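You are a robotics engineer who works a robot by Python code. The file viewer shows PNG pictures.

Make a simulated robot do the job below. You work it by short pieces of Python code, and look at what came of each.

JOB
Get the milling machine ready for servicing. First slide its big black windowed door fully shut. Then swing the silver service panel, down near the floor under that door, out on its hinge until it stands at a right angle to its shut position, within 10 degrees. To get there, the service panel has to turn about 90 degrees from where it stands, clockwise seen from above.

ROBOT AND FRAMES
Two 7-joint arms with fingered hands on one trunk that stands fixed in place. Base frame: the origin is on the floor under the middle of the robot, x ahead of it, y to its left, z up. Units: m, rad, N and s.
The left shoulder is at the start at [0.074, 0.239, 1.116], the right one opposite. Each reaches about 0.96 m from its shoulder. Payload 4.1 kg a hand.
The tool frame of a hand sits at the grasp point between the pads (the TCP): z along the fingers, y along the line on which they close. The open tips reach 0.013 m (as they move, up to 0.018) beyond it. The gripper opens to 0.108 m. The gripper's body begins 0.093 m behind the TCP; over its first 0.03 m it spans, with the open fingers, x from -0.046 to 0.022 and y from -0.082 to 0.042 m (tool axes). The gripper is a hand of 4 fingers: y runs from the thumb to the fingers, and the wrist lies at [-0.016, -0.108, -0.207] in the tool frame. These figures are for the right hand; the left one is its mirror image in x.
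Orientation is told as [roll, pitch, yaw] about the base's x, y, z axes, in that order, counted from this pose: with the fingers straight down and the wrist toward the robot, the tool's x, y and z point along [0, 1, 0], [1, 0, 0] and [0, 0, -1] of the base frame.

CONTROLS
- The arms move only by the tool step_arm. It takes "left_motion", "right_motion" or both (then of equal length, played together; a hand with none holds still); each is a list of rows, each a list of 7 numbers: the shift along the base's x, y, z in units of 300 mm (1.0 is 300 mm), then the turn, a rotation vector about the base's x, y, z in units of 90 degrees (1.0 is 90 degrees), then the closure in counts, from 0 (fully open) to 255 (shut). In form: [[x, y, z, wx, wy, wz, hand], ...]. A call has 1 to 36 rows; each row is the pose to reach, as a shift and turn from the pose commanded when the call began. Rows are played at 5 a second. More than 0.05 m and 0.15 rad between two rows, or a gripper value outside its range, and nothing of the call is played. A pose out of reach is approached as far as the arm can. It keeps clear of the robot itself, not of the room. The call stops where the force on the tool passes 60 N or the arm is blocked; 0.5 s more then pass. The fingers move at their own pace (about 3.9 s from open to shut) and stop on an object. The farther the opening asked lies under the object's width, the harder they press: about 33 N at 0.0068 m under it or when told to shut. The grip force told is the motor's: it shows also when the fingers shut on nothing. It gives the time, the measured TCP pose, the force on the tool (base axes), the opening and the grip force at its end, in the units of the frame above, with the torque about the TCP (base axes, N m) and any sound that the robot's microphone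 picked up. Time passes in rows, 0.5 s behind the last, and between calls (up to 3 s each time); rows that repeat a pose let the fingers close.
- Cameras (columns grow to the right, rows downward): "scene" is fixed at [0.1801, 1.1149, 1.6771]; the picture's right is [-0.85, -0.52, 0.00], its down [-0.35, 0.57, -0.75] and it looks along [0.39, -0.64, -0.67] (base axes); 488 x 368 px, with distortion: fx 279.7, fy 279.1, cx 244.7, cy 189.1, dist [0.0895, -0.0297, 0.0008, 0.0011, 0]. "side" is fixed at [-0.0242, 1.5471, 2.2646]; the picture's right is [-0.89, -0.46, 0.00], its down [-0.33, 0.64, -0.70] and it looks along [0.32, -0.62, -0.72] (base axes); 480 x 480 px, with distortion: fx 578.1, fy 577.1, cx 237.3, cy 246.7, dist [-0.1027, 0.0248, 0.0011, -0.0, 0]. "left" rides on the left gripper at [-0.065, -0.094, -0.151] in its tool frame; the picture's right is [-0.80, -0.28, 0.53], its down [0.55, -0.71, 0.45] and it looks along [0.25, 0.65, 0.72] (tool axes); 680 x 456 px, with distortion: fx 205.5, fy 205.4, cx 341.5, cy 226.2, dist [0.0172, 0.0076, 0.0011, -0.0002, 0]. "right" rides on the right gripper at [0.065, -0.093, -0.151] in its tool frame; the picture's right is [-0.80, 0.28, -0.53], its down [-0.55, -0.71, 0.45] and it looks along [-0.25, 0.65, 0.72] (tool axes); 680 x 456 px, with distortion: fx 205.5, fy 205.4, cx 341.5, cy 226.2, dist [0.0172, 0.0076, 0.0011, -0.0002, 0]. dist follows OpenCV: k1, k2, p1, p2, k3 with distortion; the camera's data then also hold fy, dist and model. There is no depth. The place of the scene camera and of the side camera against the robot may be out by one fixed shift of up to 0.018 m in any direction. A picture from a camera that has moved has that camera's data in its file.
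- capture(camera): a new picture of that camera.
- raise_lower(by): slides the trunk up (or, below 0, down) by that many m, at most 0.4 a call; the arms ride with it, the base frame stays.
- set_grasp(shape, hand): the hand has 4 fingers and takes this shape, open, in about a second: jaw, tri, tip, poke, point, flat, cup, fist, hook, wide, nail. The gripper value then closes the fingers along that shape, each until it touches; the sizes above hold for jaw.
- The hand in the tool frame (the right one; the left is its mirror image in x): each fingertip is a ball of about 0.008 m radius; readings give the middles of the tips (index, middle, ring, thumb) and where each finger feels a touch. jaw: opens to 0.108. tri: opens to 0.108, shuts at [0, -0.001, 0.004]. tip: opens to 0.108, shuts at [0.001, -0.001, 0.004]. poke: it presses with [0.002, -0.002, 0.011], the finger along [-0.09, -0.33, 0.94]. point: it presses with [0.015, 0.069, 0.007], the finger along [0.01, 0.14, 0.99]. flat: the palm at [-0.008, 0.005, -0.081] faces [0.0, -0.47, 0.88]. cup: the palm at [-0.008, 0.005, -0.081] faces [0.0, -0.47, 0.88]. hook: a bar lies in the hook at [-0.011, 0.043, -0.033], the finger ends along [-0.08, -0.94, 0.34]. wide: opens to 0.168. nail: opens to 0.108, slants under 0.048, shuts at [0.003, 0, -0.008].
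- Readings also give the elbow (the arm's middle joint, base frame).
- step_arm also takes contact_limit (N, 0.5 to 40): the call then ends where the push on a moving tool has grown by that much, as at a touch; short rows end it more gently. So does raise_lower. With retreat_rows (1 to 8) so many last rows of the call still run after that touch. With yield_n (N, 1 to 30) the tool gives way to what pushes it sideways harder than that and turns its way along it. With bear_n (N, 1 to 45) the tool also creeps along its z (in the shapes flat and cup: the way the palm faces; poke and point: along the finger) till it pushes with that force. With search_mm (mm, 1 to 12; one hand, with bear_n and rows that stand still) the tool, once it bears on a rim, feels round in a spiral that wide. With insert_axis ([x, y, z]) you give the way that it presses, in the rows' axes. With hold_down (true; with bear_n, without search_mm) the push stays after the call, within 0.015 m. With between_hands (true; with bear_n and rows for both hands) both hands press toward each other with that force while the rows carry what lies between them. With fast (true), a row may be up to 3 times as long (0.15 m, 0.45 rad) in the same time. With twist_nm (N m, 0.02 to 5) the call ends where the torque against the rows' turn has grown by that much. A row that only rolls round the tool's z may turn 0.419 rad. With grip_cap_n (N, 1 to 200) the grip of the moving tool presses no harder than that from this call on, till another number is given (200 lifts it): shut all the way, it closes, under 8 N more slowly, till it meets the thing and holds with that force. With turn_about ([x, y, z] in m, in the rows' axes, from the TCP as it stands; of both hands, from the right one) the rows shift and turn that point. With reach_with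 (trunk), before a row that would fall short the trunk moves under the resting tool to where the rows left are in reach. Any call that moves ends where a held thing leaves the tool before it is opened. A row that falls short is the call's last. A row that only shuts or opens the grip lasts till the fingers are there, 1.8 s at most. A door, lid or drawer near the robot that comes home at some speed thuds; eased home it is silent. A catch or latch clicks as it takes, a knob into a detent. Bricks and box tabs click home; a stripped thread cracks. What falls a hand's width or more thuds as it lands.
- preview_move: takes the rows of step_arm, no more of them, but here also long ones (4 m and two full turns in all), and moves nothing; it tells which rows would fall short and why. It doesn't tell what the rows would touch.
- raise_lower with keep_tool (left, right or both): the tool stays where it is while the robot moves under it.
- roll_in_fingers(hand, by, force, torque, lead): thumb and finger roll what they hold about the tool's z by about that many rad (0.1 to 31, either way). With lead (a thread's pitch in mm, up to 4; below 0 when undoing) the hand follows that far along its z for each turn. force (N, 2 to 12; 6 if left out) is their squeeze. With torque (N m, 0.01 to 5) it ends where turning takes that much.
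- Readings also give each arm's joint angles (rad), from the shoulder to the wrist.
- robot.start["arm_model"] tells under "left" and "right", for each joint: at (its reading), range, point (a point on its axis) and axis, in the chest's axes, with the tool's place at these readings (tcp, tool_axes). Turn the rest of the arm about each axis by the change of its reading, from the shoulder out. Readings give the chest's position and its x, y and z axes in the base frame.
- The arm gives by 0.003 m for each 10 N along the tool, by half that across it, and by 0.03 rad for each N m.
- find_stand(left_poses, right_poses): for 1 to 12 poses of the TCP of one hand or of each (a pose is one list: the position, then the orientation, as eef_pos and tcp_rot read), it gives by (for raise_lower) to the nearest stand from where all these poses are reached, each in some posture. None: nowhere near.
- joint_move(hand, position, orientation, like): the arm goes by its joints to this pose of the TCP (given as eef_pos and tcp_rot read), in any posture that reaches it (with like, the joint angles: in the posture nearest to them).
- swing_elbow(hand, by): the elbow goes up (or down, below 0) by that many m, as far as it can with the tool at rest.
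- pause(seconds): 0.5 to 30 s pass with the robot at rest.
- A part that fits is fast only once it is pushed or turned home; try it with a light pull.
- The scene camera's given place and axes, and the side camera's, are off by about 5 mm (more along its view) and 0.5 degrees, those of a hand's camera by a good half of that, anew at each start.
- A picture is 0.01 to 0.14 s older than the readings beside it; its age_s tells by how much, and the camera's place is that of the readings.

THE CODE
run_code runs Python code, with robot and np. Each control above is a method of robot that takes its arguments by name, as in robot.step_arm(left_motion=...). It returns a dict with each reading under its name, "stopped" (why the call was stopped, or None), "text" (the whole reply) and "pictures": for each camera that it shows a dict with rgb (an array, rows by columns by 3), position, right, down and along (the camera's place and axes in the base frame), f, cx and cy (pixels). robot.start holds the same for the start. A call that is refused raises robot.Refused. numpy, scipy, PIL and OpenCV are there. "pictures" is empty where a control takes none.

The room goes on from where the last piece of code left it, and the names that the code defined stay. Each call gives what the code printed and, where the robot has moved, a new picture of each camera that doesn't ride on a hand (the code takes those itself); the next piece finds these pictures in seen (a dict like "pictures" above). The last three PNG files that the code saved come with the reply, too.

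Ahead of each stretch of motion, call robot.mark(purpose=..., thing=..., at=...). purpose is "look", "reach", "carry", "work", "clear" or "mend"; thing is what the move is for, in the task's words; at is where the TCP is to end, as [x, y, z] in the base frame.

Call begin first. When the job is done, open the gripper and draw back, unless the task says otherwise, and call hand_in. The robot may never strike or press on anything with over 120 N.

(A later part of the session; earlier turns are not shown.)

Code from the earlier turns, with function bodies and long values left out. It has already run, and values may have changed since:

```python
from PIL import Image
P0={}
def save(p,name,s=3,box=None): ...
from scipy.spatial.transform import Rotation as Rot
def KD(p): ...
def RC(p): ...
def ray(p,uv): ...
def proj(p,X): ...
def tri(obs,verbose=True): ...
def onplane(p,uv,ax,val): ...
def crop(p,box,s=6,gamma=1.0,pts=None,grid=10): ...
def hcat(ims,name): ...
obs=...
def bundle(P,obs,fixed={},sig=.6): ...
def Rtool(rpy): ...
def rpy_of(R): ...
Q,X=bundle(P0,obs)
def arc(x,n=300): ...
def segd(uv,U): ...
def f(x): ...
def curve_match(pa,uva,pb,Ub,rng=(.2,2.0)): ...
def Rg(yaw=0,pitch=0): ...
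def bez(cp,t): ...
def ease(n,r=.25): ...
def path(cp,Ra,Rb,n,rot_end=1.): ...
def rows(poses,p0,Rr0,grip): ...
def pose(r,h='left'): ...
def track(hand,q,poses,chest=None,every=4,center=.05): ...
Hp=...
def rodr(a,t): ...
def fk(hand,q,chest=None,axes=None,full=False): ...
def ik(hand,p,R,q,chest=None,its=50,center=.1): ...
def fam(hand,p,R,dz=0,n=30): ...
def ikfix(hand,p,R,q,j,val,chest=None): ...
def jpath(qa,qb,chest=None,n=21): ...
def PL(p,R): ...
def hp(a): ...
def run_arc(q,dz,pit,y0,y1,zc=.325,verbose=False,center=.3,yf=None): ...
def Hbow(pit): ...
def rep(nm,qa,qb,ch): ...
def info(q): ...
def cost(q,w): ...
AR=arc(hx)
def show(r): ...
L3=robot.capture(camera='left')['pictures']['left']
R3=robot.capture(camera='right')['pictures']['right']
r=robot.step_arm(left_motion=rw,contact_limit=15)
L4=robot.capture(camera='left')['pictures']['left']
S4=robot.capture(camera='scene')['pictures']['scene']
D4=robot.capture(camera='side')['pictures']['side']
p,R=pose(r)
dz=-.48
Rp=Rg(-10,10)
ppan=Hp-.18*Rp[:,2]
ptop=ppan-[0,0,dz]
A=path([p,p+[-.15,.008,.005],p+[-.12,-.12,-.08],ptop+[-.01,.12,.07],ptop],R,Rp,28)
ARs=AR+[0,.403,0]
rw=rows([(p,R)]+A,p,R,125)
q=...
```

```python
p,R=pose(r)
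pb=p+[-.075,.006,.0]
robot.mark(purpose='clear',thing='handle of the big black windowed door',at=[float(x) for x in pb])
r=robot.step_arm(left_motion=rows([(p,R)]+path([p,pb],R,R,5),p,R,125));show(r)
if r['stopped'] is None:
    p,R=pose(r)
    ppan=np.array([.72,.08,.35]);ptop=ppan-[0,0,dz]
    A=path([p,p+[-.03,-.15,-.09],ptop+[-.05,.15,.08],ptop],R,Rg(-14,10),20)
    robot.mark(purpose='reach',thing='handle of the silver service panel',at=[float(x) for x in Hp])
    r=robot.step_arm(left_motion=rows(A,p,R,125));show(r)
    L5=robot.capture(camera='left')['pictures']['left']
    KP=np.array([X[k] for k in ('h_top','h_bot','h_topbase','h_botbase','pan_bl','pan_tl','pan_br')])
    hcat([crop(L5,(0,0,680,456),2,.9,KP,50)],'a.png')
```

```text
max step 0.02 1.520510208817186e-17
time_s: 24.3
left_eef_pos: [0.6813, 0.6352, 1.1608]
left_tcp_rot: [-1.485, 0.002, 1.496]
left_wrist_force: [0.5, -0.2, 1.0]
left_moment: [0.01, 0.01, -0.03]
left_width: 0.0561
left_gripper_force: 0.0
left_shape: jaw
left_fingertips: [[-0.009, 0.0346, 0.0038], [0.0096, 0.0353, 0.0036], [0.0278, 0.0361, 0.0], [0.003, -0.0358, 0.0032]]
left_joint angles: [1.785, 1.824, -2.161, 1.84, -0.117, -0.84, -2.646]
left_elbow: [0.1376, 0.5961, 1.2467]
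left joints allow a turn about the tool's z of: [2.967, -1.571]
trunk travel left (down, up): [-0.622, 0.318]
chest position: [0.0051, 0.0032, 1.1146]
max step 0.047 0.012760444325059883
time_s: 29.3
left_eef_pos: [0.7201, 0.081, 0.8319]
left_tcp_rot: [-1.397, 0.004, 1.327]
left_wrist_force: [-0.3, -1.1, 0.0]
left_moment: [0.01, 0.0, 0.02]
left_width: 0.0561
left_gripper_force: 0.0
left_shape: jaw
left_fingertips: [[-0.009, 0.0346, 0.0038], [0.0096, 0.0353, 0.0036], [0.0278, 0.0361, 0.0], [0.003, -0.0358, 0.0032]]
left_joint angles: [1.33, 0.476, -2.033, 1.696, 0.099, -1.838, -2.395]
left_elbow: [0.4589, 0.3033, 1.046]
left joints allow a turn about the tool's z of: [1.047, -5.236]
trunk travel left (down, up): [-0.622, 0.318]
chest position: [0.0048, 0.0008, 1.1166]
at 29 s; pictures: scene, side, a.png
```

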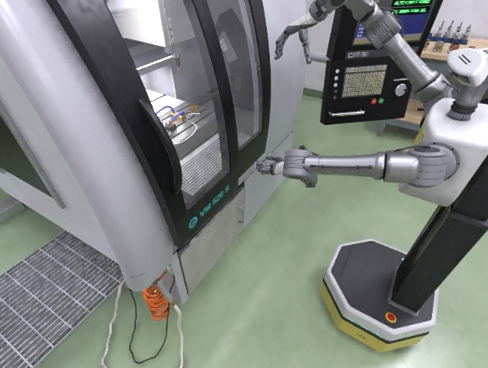

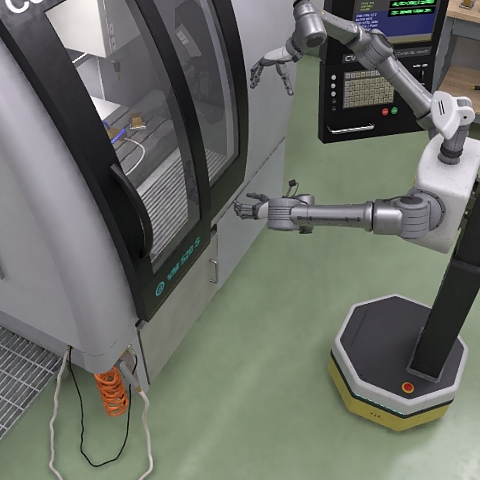

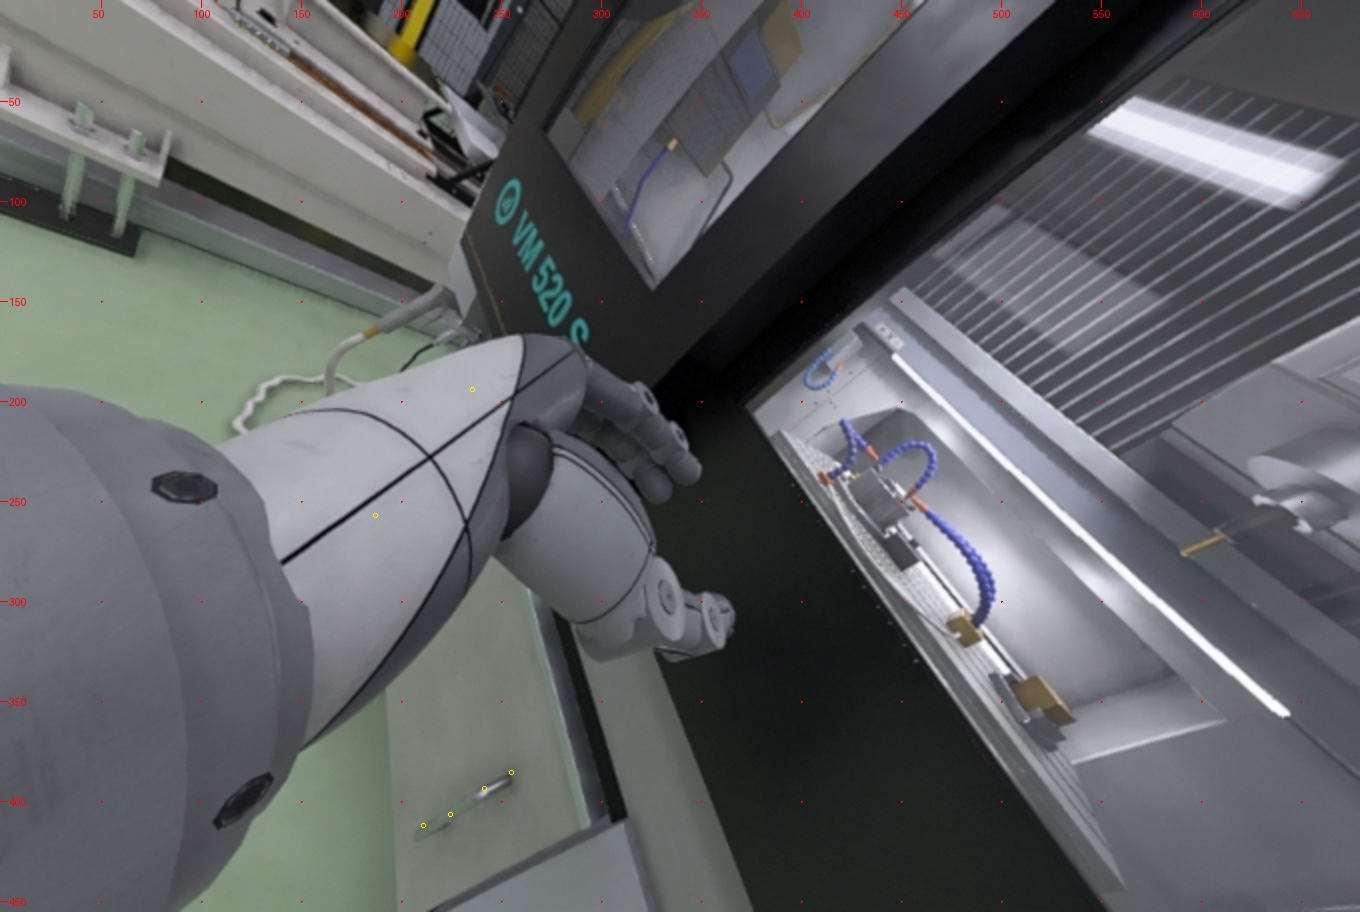

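```python
r=robot.raise_lower(by=-.28);print(r['stopped'],r['left_eef_pos'],r['right_eef_pos'],r['left_wrist_force'],r['right_wrist_force'])
L6=robot.capture(camera='left')['pictures']['left']
if r['stopped'] is None:
    r=robot.raise_lower(by=-.20);print(r['text'])
L7=robot.capture(camera='left')['pictures']['left'];R7=robot.capture(camera='right')['pictures']['right']
hcat([crop(L6,(0,0,680,456),2,.9,KP,50)],'a.png');hcat([crop(L7,(0,0,680,456),2,.9,KP,50)],'b.png');hcat([crop(R7,(0,0,680,456),2,.9,KP,50)],'c.png')
```

```text
None [0.719, 0.0809, 0.5522] [0.6256, 0.0729, 1.0431] [0.4, 0.2, 0.0] [0.2, -0.3, 0.3]
time_s: 36.1
left_eef_pos: [0.719, 0.0788, 0.3517]
left_tcp_rot: [-1.395, 0.001, 1.331]
left_wrist_force: [0.1, 0.4, -0.4]
left_moment: [0.03, 0.0, 0.05]
left_width: 0.0561
left_gripper_force: 0.2
left_shape: jaw
left_fingertips: [[-0.009, 0.0346, 0.0038], [0.0096, 0.0353, 0.0036], [0.0278, 0.0361, 0.0], [0.003, -0.0358, 0.0032]]
left_joint angles: [1.34, 0.476, -2.04, 1.702, 0.108, -1.836, -2.389]
left_elbow: [0.46, 0.2981, 0.5674]
right_eef_pos: [0.6256, 0.0717, 0.8422]
right_tcp_rot: [-0.004, 0.003, 0.001]
right_wrist_force: [0.4, -0.4, 0.6]
right_moment: [0.01, -0.02, 0.02]
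right_width: 0.108
right_gripper_force: 0.0
right_shape: jaw
right_fingertips: [[0.0091, 0.0605, 0.0041], [-0.0097, 0.0621, 0.0046], [-0.0285, 0.0625, -0.0001], [-0.0065, -0.0611, 0.002]]
right_joint angles: [2.189, 0.524, -1.15, 0.915, -1.677, 1.712, -2.279]
right_elbow: [0.3902, -0.2175, 0.9042]
trunk travel left (down, up): [-0.142, 0.798]
chest position: [0.0028, 0.0007, 0.6356]
chest axes: [[1.0, 0.0, -0.0044], [0.0, 1.0, -0.0005], [0.0044, 0.0005, 1.0]]
at 36 s; pictures: scene, side, a.png, b.png, c.png
```

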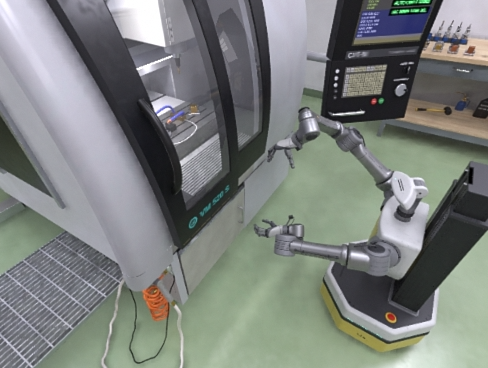

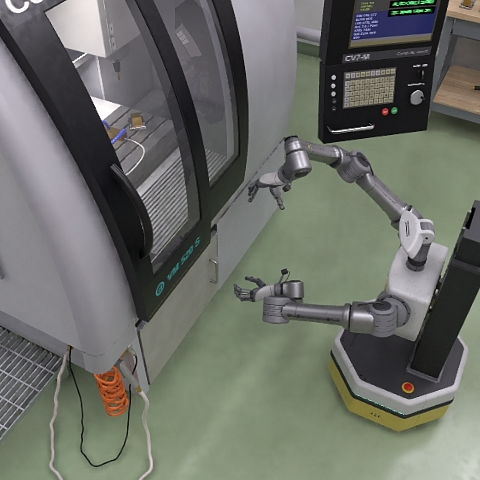

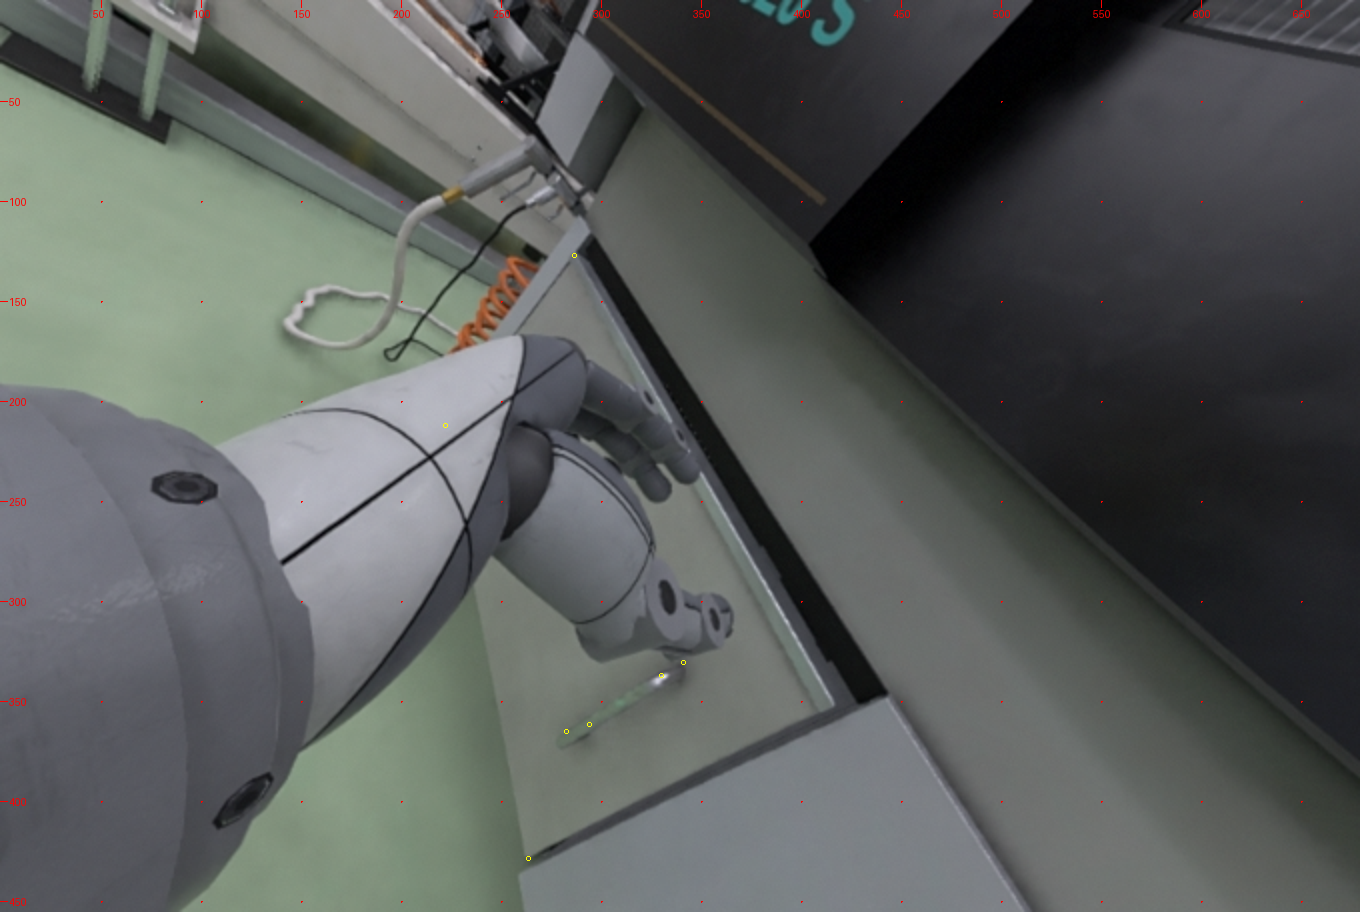

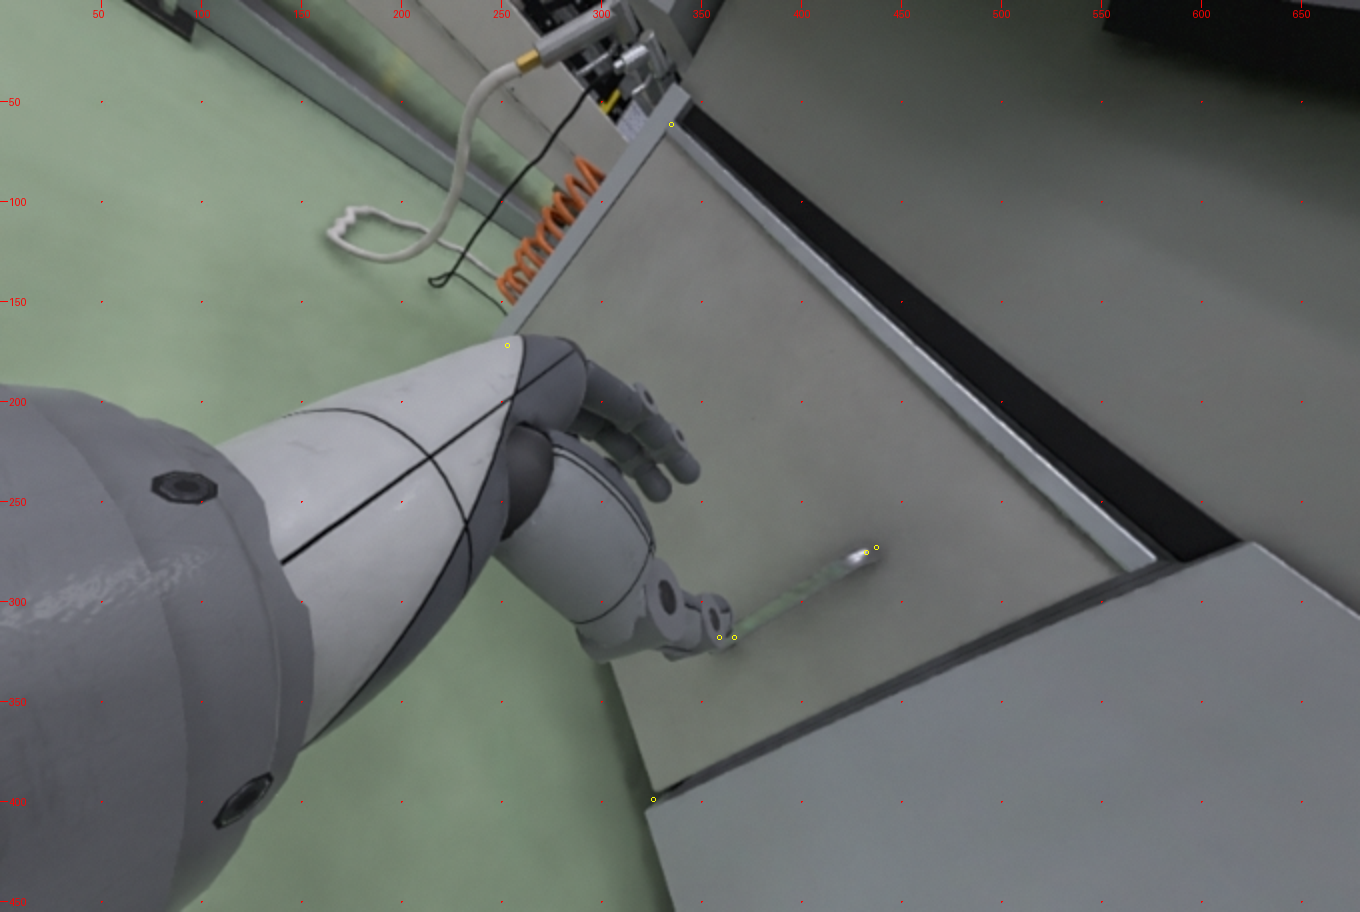

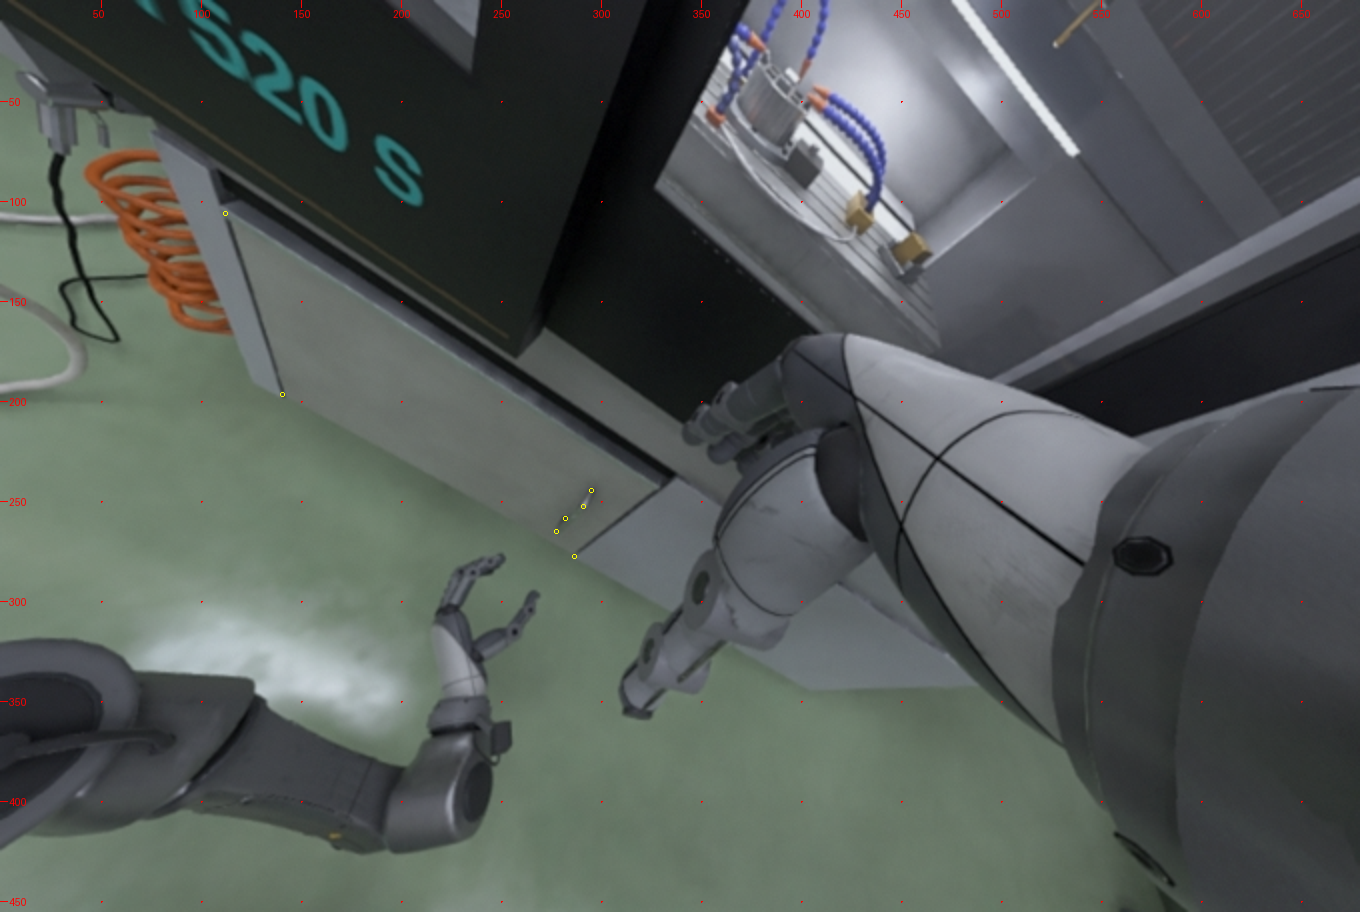

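```python
hcat([crop(L5,(195,375,315,430),9,.9)],'a.png')
ims=[crop(L6,(250,315,450,440),6,.9),crop(L7,(320,255,600,405),5,.9)]
o=Image.new('RGB',(1400,1500));o.paste(ims[0],(0,0));o.paste(ims[1],(0,750));o.save('b.png')
hcat([crop(R7,(265,225,345,285),9,.7),crop(R7,(100,80,150,205),7,.7),crop(L7,(320,35,360,85),7,.7),crop(L6,(270,105,305,150),7,.7)],'c.png')
```

```text
at 36 s; pictures: a.png, b.png, c.png
```

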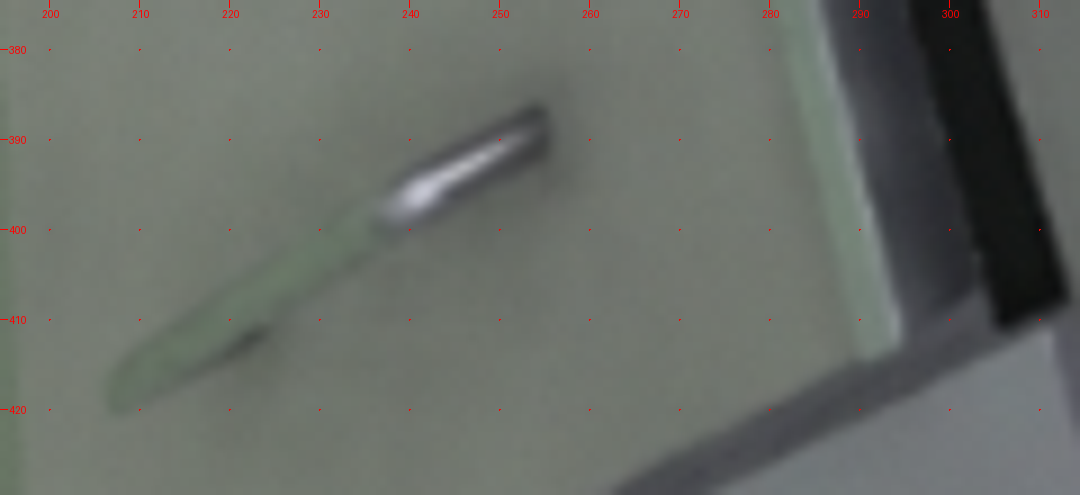

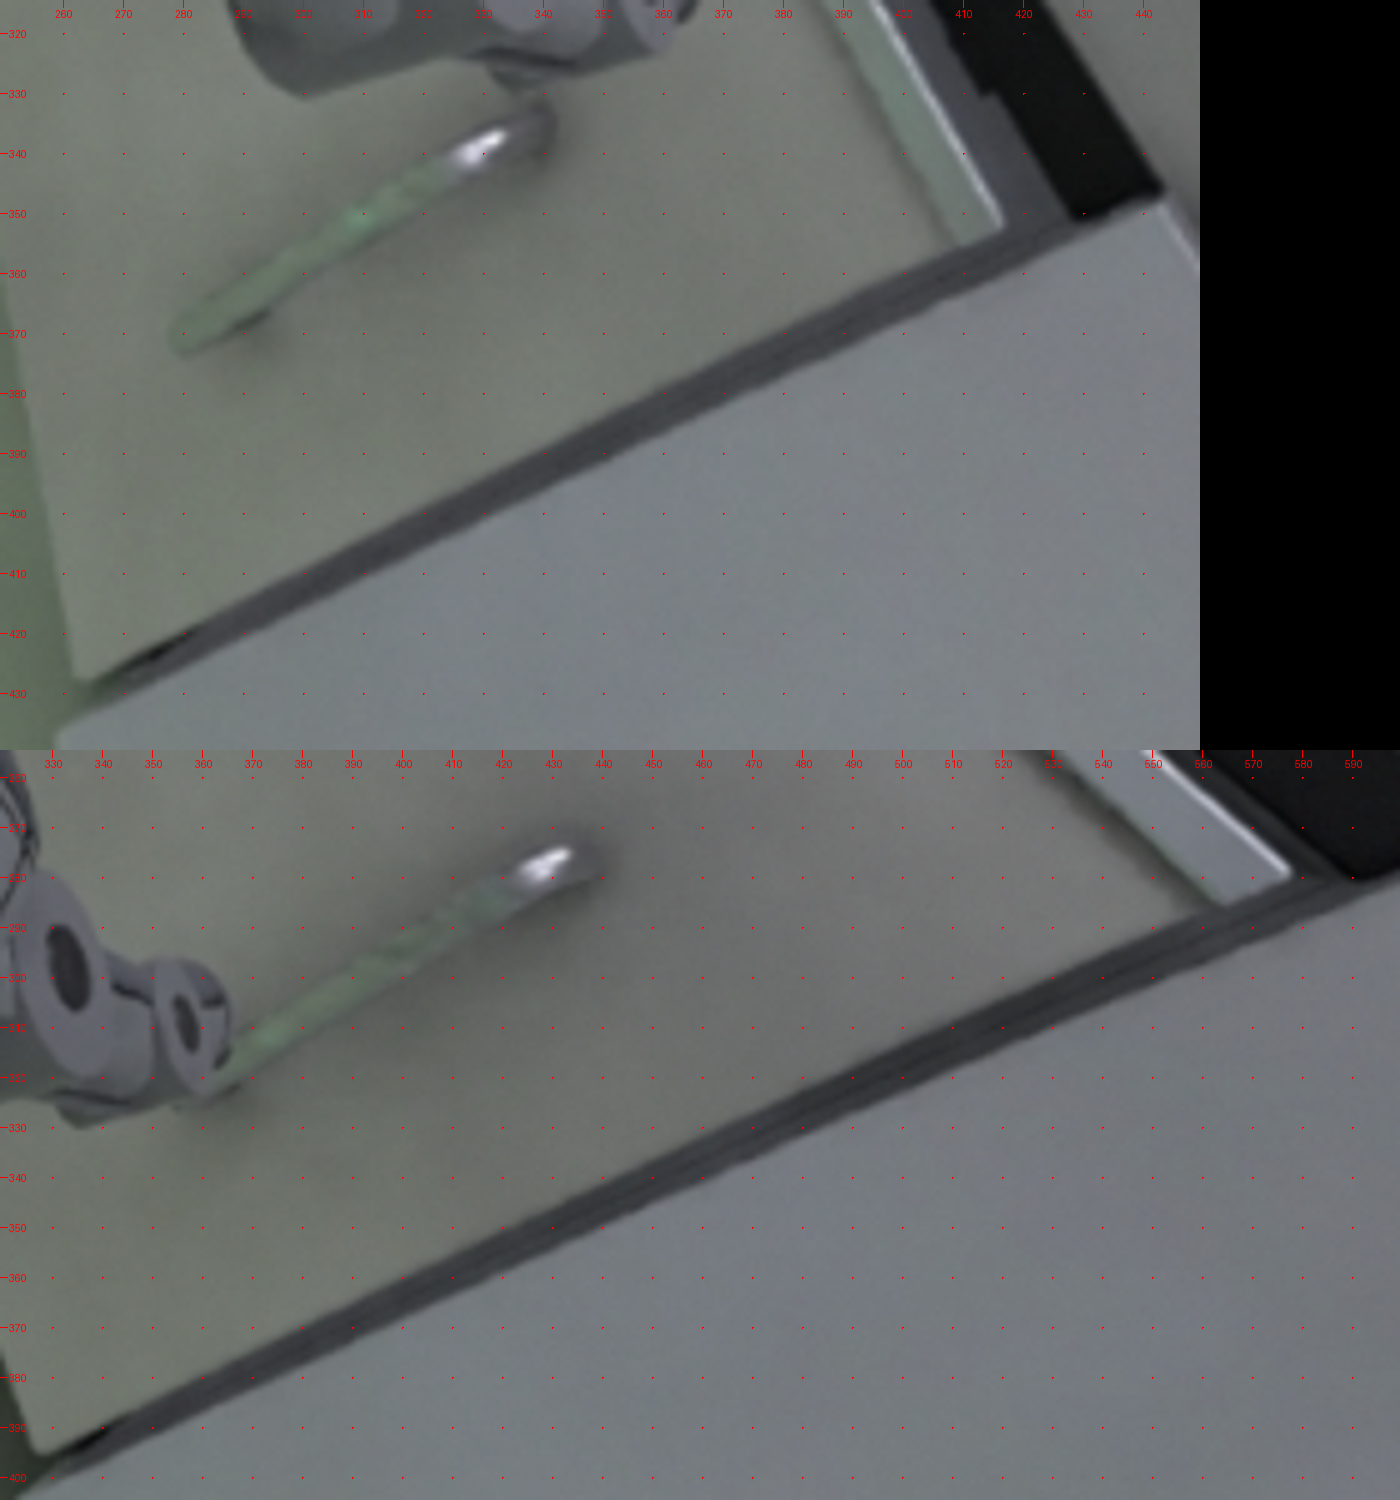

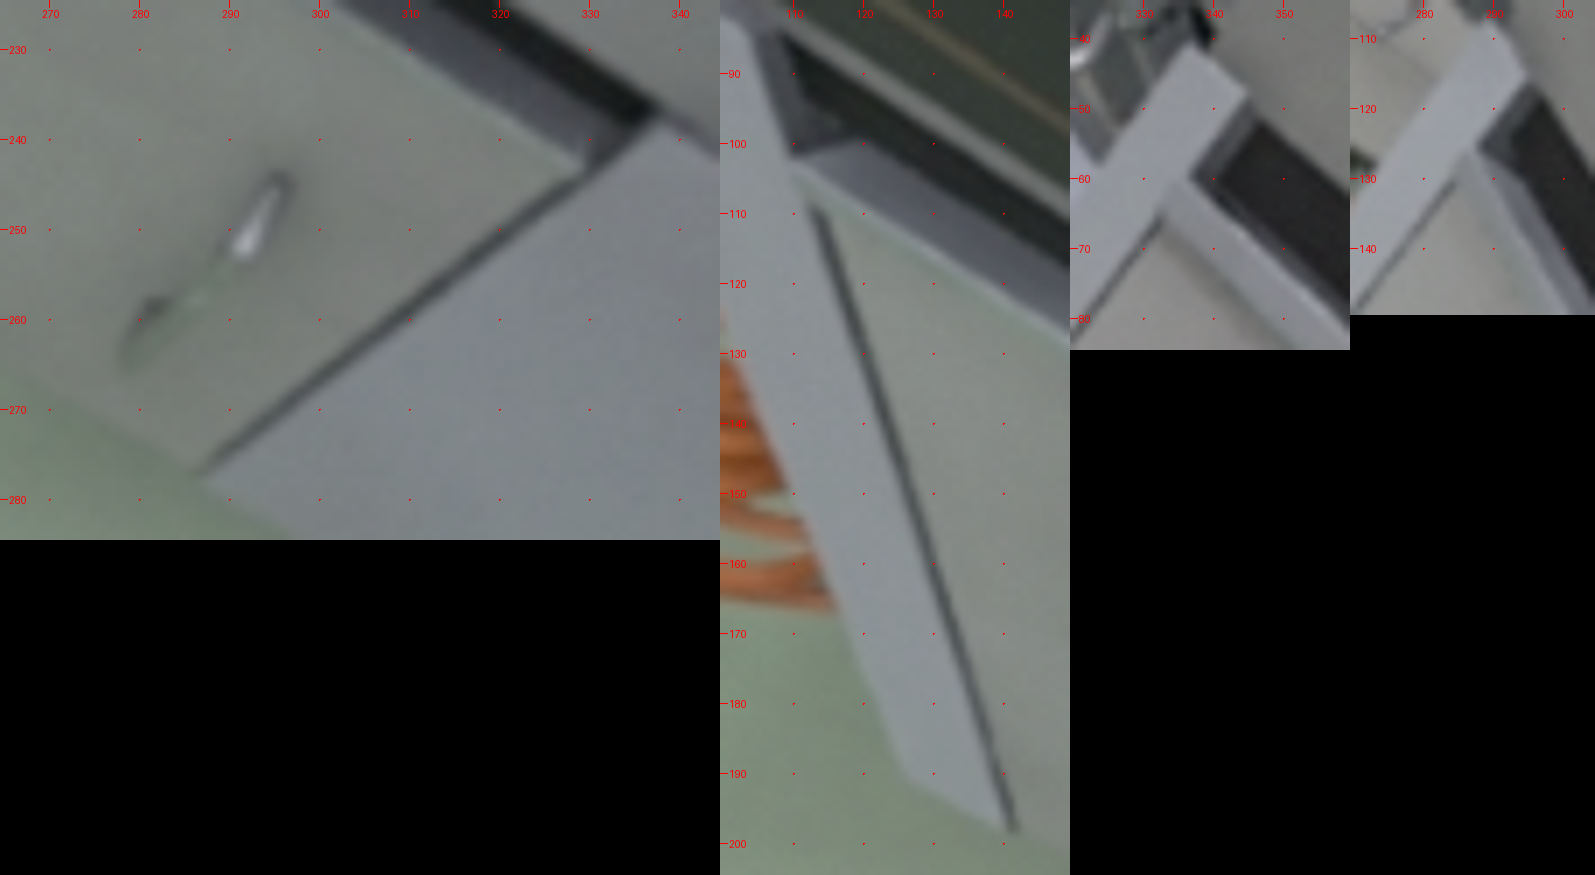

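```python
import copy
ob2=copy.deepcopy(obs)
ob2['h_top'].update(L5=(239.5,397),L6=(327,340.5),L7=(427,279),R7=(291,253.3))
ob2['h_bot'].update(L5=(208.8,417),L6=(281,369.5),R7=(278.8,264.3))
ob2['h_topbase'].update(L5=(254,389),L6=(339,336),R7=(295.8,244.8))
ob2['h_botbase'].update(R7=(281.7,258.5))
ob2['pan_br'].update(L6=(262,429),L7=(326.5,396.3),R7=(286,277))
ob2['pan_bl'].update(R7=(142,198.5))
ob2['pan_tl'].update(R7=(110.5,104),L7=(336.3,60),L6=(287,126.5))
ob2['pan_tr']=dict(L5=(294.7,413),L6=(417,352),L7=(578.5,279.5),R7=(329,243))
PP=dict(P0,L5=L5,L6=L6,L7=L7,R7=R7)
Q2,X2=bundle(PP,ob2,sig=.8)
for k,v in X2.items():print(k,v)
print('hand only')
for k in ('h_top','h_bot','h_topbase','pan_br','pan_tr','pan_tl'):
    print(k,end=' ');tri([(PP[c],uv) for c,uv in ob2[k].items() if c in('L5','L6','L7')])
```

```text
scene [0.1635 0.1277 0.1649] [ 0.0052 -0.0023 -0.0053]
side [-0.047   0.0651  0.1296] [-0.0003 -0.0019  0.0057]
left [-0.061  -0.1275  0.0259] [ 0.001   0.0006 -0.0002]
right [ 0.0537  0.093  -0.0163] [-0.0013  0.0002  0.0004]
L5 [ 0.0365 -0.1397  0.0421] [0.0016 0.001  0.0003]
L6 [-0.0148 -0.1235  0.0977] [ 0.0006  0.0004 -0.    ]
L7 [-0.0812  0.0953 -0.0387] [-0.0015 -0.0009 -0.0003]
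R7 [ 0.0516  0.0539 -0.1366] [-0.0008 -0.0009 -0.0001]
rms 0.39748661459396695
door_bl [0.7916 0.2421 0.6864]
logo [0.783  0.1649 0.785 ]
win_bl [0.7825 0.1864 0.8674]
pan_bl [0.8983 0.585  0.0996]
pan_tl [0.8937 0.5829 0.4924]
pan_br [ 0.9027 -0.024   0.0869]
post_bl [0.8989 0.644  0.0786]
h_top [0.8654 0.0505 0.373 ]
h_bot [0.8646 0.0508 0.2411]
h_topbase [0.8988 0.0501 0.3742]
h_botbase [0.8964 0.0523 0.2386]
sill_l [0.8843 0.6247 0.7201]
door_br [ 0.7836 -0.1759  0.696 ]
pan_tr [ 0.8929 -0.0212  0.4962]
hand only
h_top [0.861  0.0504 0.3749] res [-0.3 -0.7 -0.4 -0.3  0.5  0.7]
h_bot [0.8558 0.049  0.2507] res [-0.1 -0.2  0.1  0.1]
h_topbase [0.8954 0.0489 0.3748] res [ 0.1  0.2 -0.1 -0.2]
pan_br [ 0.8865 -0.021   0.1076] res [-0.4 -0.8  0.3  0.7]
pan_tr [ 0.8899 -0.0207  0.4958] res [-0.3 -1.7 -1.  -0.5  0.8  1.3]
pan_tl [0.8898 0.5749 0.494 ] res [ 0.1  0.1 -0.1 -0.1]
at 36 s; pictures: none, as the robot has not moved
```

```python
p,R=pose(r)
bar=np.array([.862,.050,.322]);hg=np.array([.90,.58,.322])
def rz(a): return Rot.from_euler('z',a,degrees=True).as_matrix()
for y0,y1,pit in [(-8,-80,8),(-4,-82,8),(0,-85,8),(0,-90,8),(4,-86,8),(0,-85,14)]:
    Rp=Rg(y0,pit);pgp=bar+.004*Rp[:,2]
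    A=path([p,pgp-.06*Rp[:,2],pgp],R,Rp,6)
    B=[]
    for a in np.arange(5,91,5):
        Ra=Rg(y0+(y1-y0)*a/90,pit);B.append((hg+rz(-a)@(bar-hg)+.004*Ra[:,2],Ra))
    B.append((B[-1][0]+[-.02,.04,.02],B[-1][1]));B.append((B[-1][0]+[-.06,.01,.1],B[-1][1]))
    print(y0,y1,pit,robot.preview_move(left_motion=rows(A+B,p,R,125))['text'].split('\n')[0])
    q=np.array(r['left_joint angles']);ms=[]
    for pp,RR in A+B:
        q,e,pts,m=ik('left',pp,RR,q,r['chest position'],10,.1);ms.append(round(float(q[3]),2))
    print(ms)
```

```text
max step 0.117 0.06981317007977345
-8 -80 8 every row is in reach
[1.63, 1.46, 1.29, 1.1, 0.88, 0.8, 1.14, 1.38, 1.58, 1.73, 1.86, 1.96, 2.03, 2.07, 2.09, 2.07, 2.02, 1.94, 1.84, 1.71, 1.56, 1.38, 1.15, 0.85, 0.68, 0.94]
max step 0.117 0.0756309342530879
-4 -82 8 every row is in reach
[1.63, 1.45, 1.26, 1.06, 0.81, 0.7, 1.1, 1.36, 1.56, 1.73, 1.86, 1.96, 2.04, 2.08, 2.09, 2.07, 2.02, 1.94, 1.84, 1.71, 1.55, 1.36, 1.13, 0.81, 0.63, 0.91]
max step 0.117 0.08241832578862132
0 -85 8 every row is in reach
[1.63, 1.44, 1.24, 1.01, 0.7, 0.55, 1.04, 1.33, 1.55, 1.72, 1.86, 1.97, 2.04, 2.08, 2.09, 2.07, 2.02, 1.93, 1.83, 1.69, 1.53, 1.33, 1.09, 0.75, 0.55, 0.86]
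max step 0.117 0.08726646259971675
0 -90 8 every row is in reach
[1.63, 1.44, 1.24, 1.01, 0.7, 0.55, 1.05, 1.33, 1.55, 1.72, 1.86, 1.96, 2.04, 2.07, 2.08, 2.05, 1.99, 1.9, 1.79, 1.65, 1.49, 1.28, 1.02, 0.65, 0.39, 0.78]
max step 0.117 0.08726646259971661
4 -86 8 every row is in reach
[1.62, 1.42, 1.21, 0.95, 0.55, 0.32, 0.89, 1.22, 1.46, 1.66, 1.82, 1.94, 2.03, 2.08, 2.1, 2.08, 2.03, 1.94, 1.83, 1.7, 1.53, 1.33, 1.08, 0.74, 0.53, 0.85]
max step 0.117 0.08241832578862131
0 -85 14 every row is in reach
[1.63, 1.46, 1.28, 1.07, 0.8, 0.69, 1.12, 1.4, 1.62, 1.79, 1.93, 2.04, 2.11, 2.15, 2.16, 2.13, 2.08, 1.99, 1.88, 1.75, 1.59, 1.4, 1.16, 0.85, 0.66, 0.93]
at 36 s; pictures: scene, side
```

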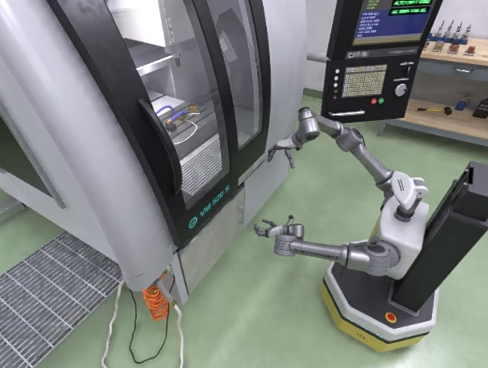

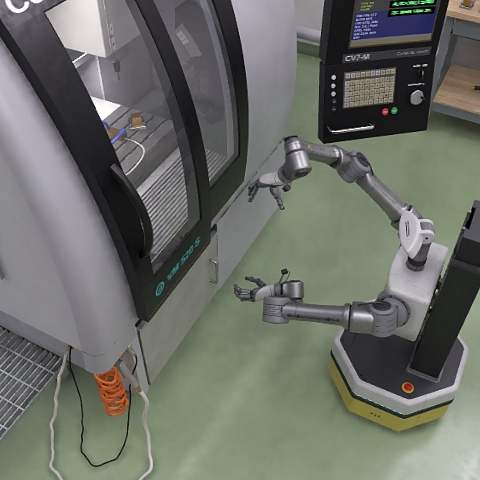

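```python
y0,y1,pit=-2,-84,8
Rp=Rg(y0,pit);pgp=bar+.004*Rp[:,2]
A=path([p,pgp-.07*Rp[:,2],pgp-.04*Rp[:,2],pgp],R,Rp,11,.8)
robot.mark(purpose='reach',thing='handle of the silver service panel',at=[float(x) for x in pgp])
r=robot.step_arm(left_motion=rows(A+[A[-1]]*2,p,R,[125]*7+[135,145,155,165]+[255,255]));show(r)
L8=robot.capture(camera='left')['pictures']['left'];R8=robot.capture(camera='right')['pictures']['right'];D8=robot.capture(camera='side')['pictures']['side']
hcat([crop(L8,(260,180,440,350),4,.8,None,50),crop(R8,(240,220,330,310),8,.7,None,50)],'a.png');hcat([crop(D8,(190,240,270,310),10,.8,None,50)],'b.png')
```

```text
max step 0.023 0.0314387041067502
time_s: 41.2
left_eef_pos: [0.8683, 0.0492, 0.3202]
left_tcp_rot: [-1.432, -0.007, 1.533]
left_wrist_force: [5.9, -5.1, -0.3]
left_mean force: [5.67, -4.52, 0.04]
left_moment: [0.09, -0.04, 0.04]
left_width: 0.0006
left_gripper_force: 32.6
left_shape: jaw
left_fingertips: [[-0.0094, 0.0035, 0.0027], [0.0095, 0.0024, 0.0026], [0.0266, 0.0087, -0.0005], [-0.0014, -0.005, 0.001]]
left_touch: [[-0.0102, 0.007, -0.0131], [0.0082, 0.0015, -0.0027], [0.0275, 0.0044, -0.0041], [-0.0021, -0.0035, -0.0059]]
left_joint angles: [1.262, 0.04, -2.049, 0.661, 0.347, -1.412, -2.52]
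left_elbow: [0.4308, 0.1511, 0.493]
left joints allow a turn about the tool's z of: [0.873, -6.109]
trunk travel left (down, up): [-0.142, 0.798]
chest position: [0.0029, 0.0004, 0.6353]
at 41 s; pictures: scene, side, a.png, b.png
```

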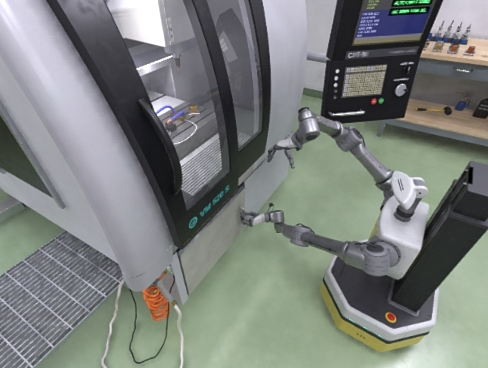

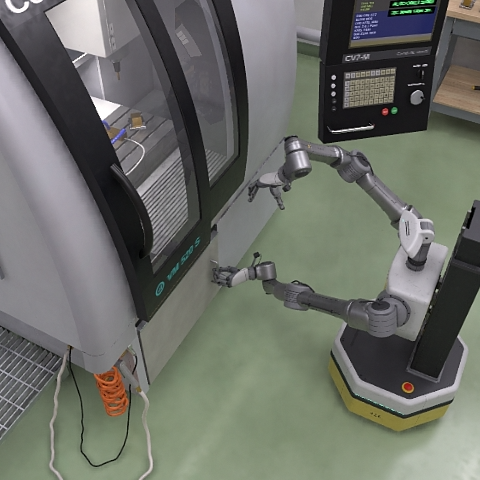

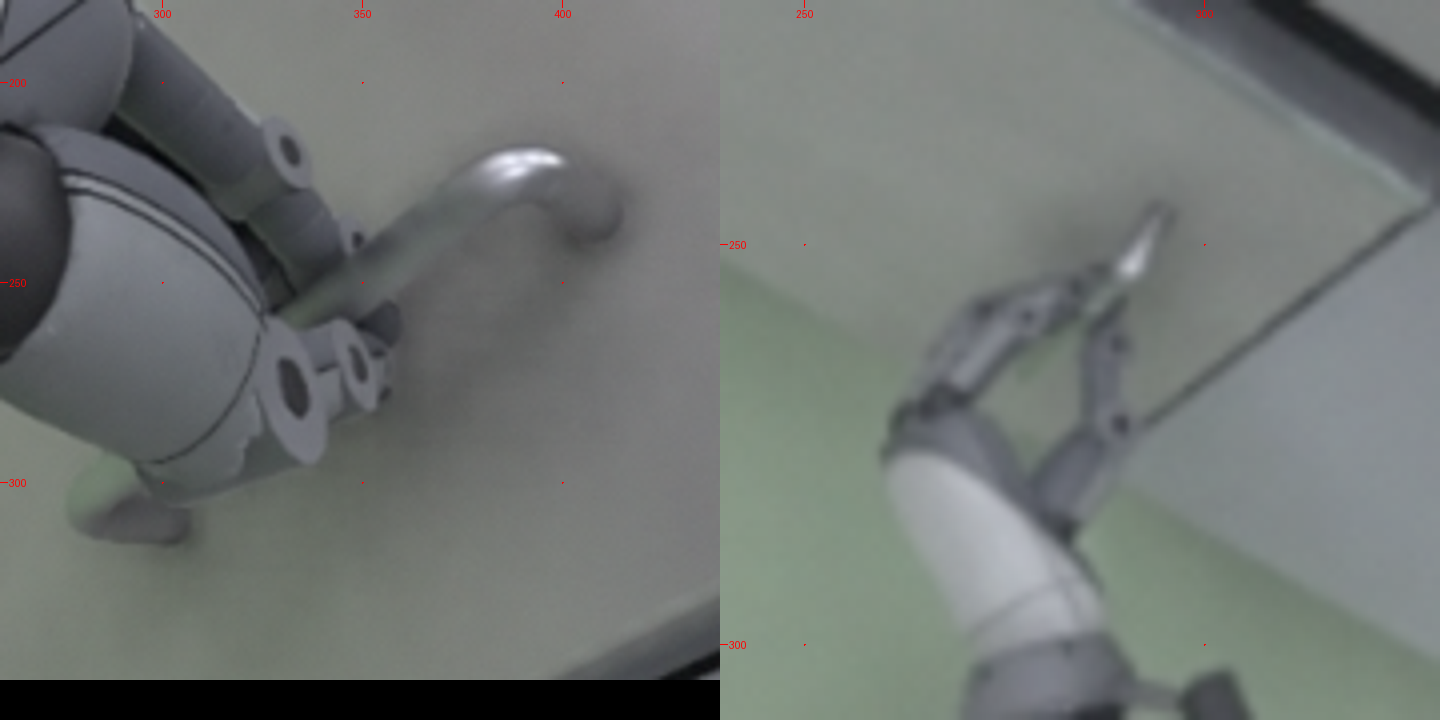

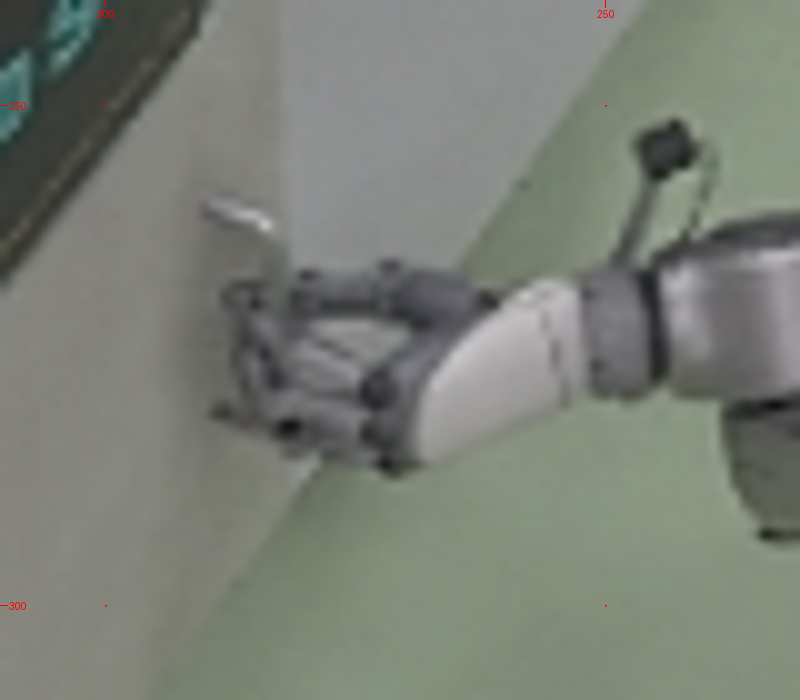

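```python
def arcpose(a,hg=hg):
    Ra=Rg(y0+(y1-y0)*a/90,pit);return hg+rz(-a)@(bar-hg)+.004*Ra[:,2],Ra
robot.mark(purpose='work',thing='silver service panel: swing it out to a right angle',at=[float(x) for x in arcpose(90)[0]])
B=[arcpose(25*s) for s in ease(20,.3)]
r=robot.step_arm(left_motion=rows(B,*arcpose(0),255));show(r);print(arcpose(25)[0])
L9=robot.capture(camera='left')['pictures']['left'];R9=robot.capture(camera='right')['pictures']['right'];D9=robot.capture(camera='side')['pictures']['side']
KP=np.array([X2[k] for k in ('h_top','h_bot','h_topbase','h_botbase','pan_bl','pan_tl','pan_br','pan_tr')])
def KPa(a): return (KP-hg)@rz(-a).T+hg
hcat([crop(L9,(260,180,440,350),4,.8,None,50),crop(dict(Q2['side'],rgb=D9['rgb']),(120,220,330,420),4,.8,KPa(25),50)],'a.png');hcat([crop(R9,(0,0,400,456),3,.7,KPa(25),50)],'b.png')
```

```text
max step 0.017 0.028396229893558667
time_s: 45.7
left_eef_pos: [0.6424, 0.1118, 0.3204]
left_tcp_rot: [-1.431, -0.003, 1.136]
left_wrist_force: [-4.4, -7.8, -0.2]
left_moment: [0.01, -0.08, 0.22]
left_width: 0.0002
left_gripper_force: 33.3
left_shape: jaw
left_fingertips: [[-0.0088, 0.0029, 0.0037], [0.0103, -0.0065, -0.0012], [0.0289, 0.0009, -0.0023], [-0.0019, -0.0027, 0.001]]
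left_touch: [[-0.01, 0.0059, -0.0186], -, [0.0287, 0.0031, -0.0112], [-0.0019, -0.0058, -0.02]]
left_joint angles: [1.199, 0.625, -2.112, 1.869, -0.257, -1.843, -2.382]
left_elbow: [0.4337, 0.3727, 0.5339]
left joints allow a turn about the tool's z of: [1.047, -6.283]
trunk travel left (down, up): [-0.142, 0.798]
chest position: [0.0032, -0.0004, 0.6349]
[0.6452 0.1141 0.3214]
at 46 s; pictures: scene, side, a.png, b.png
```

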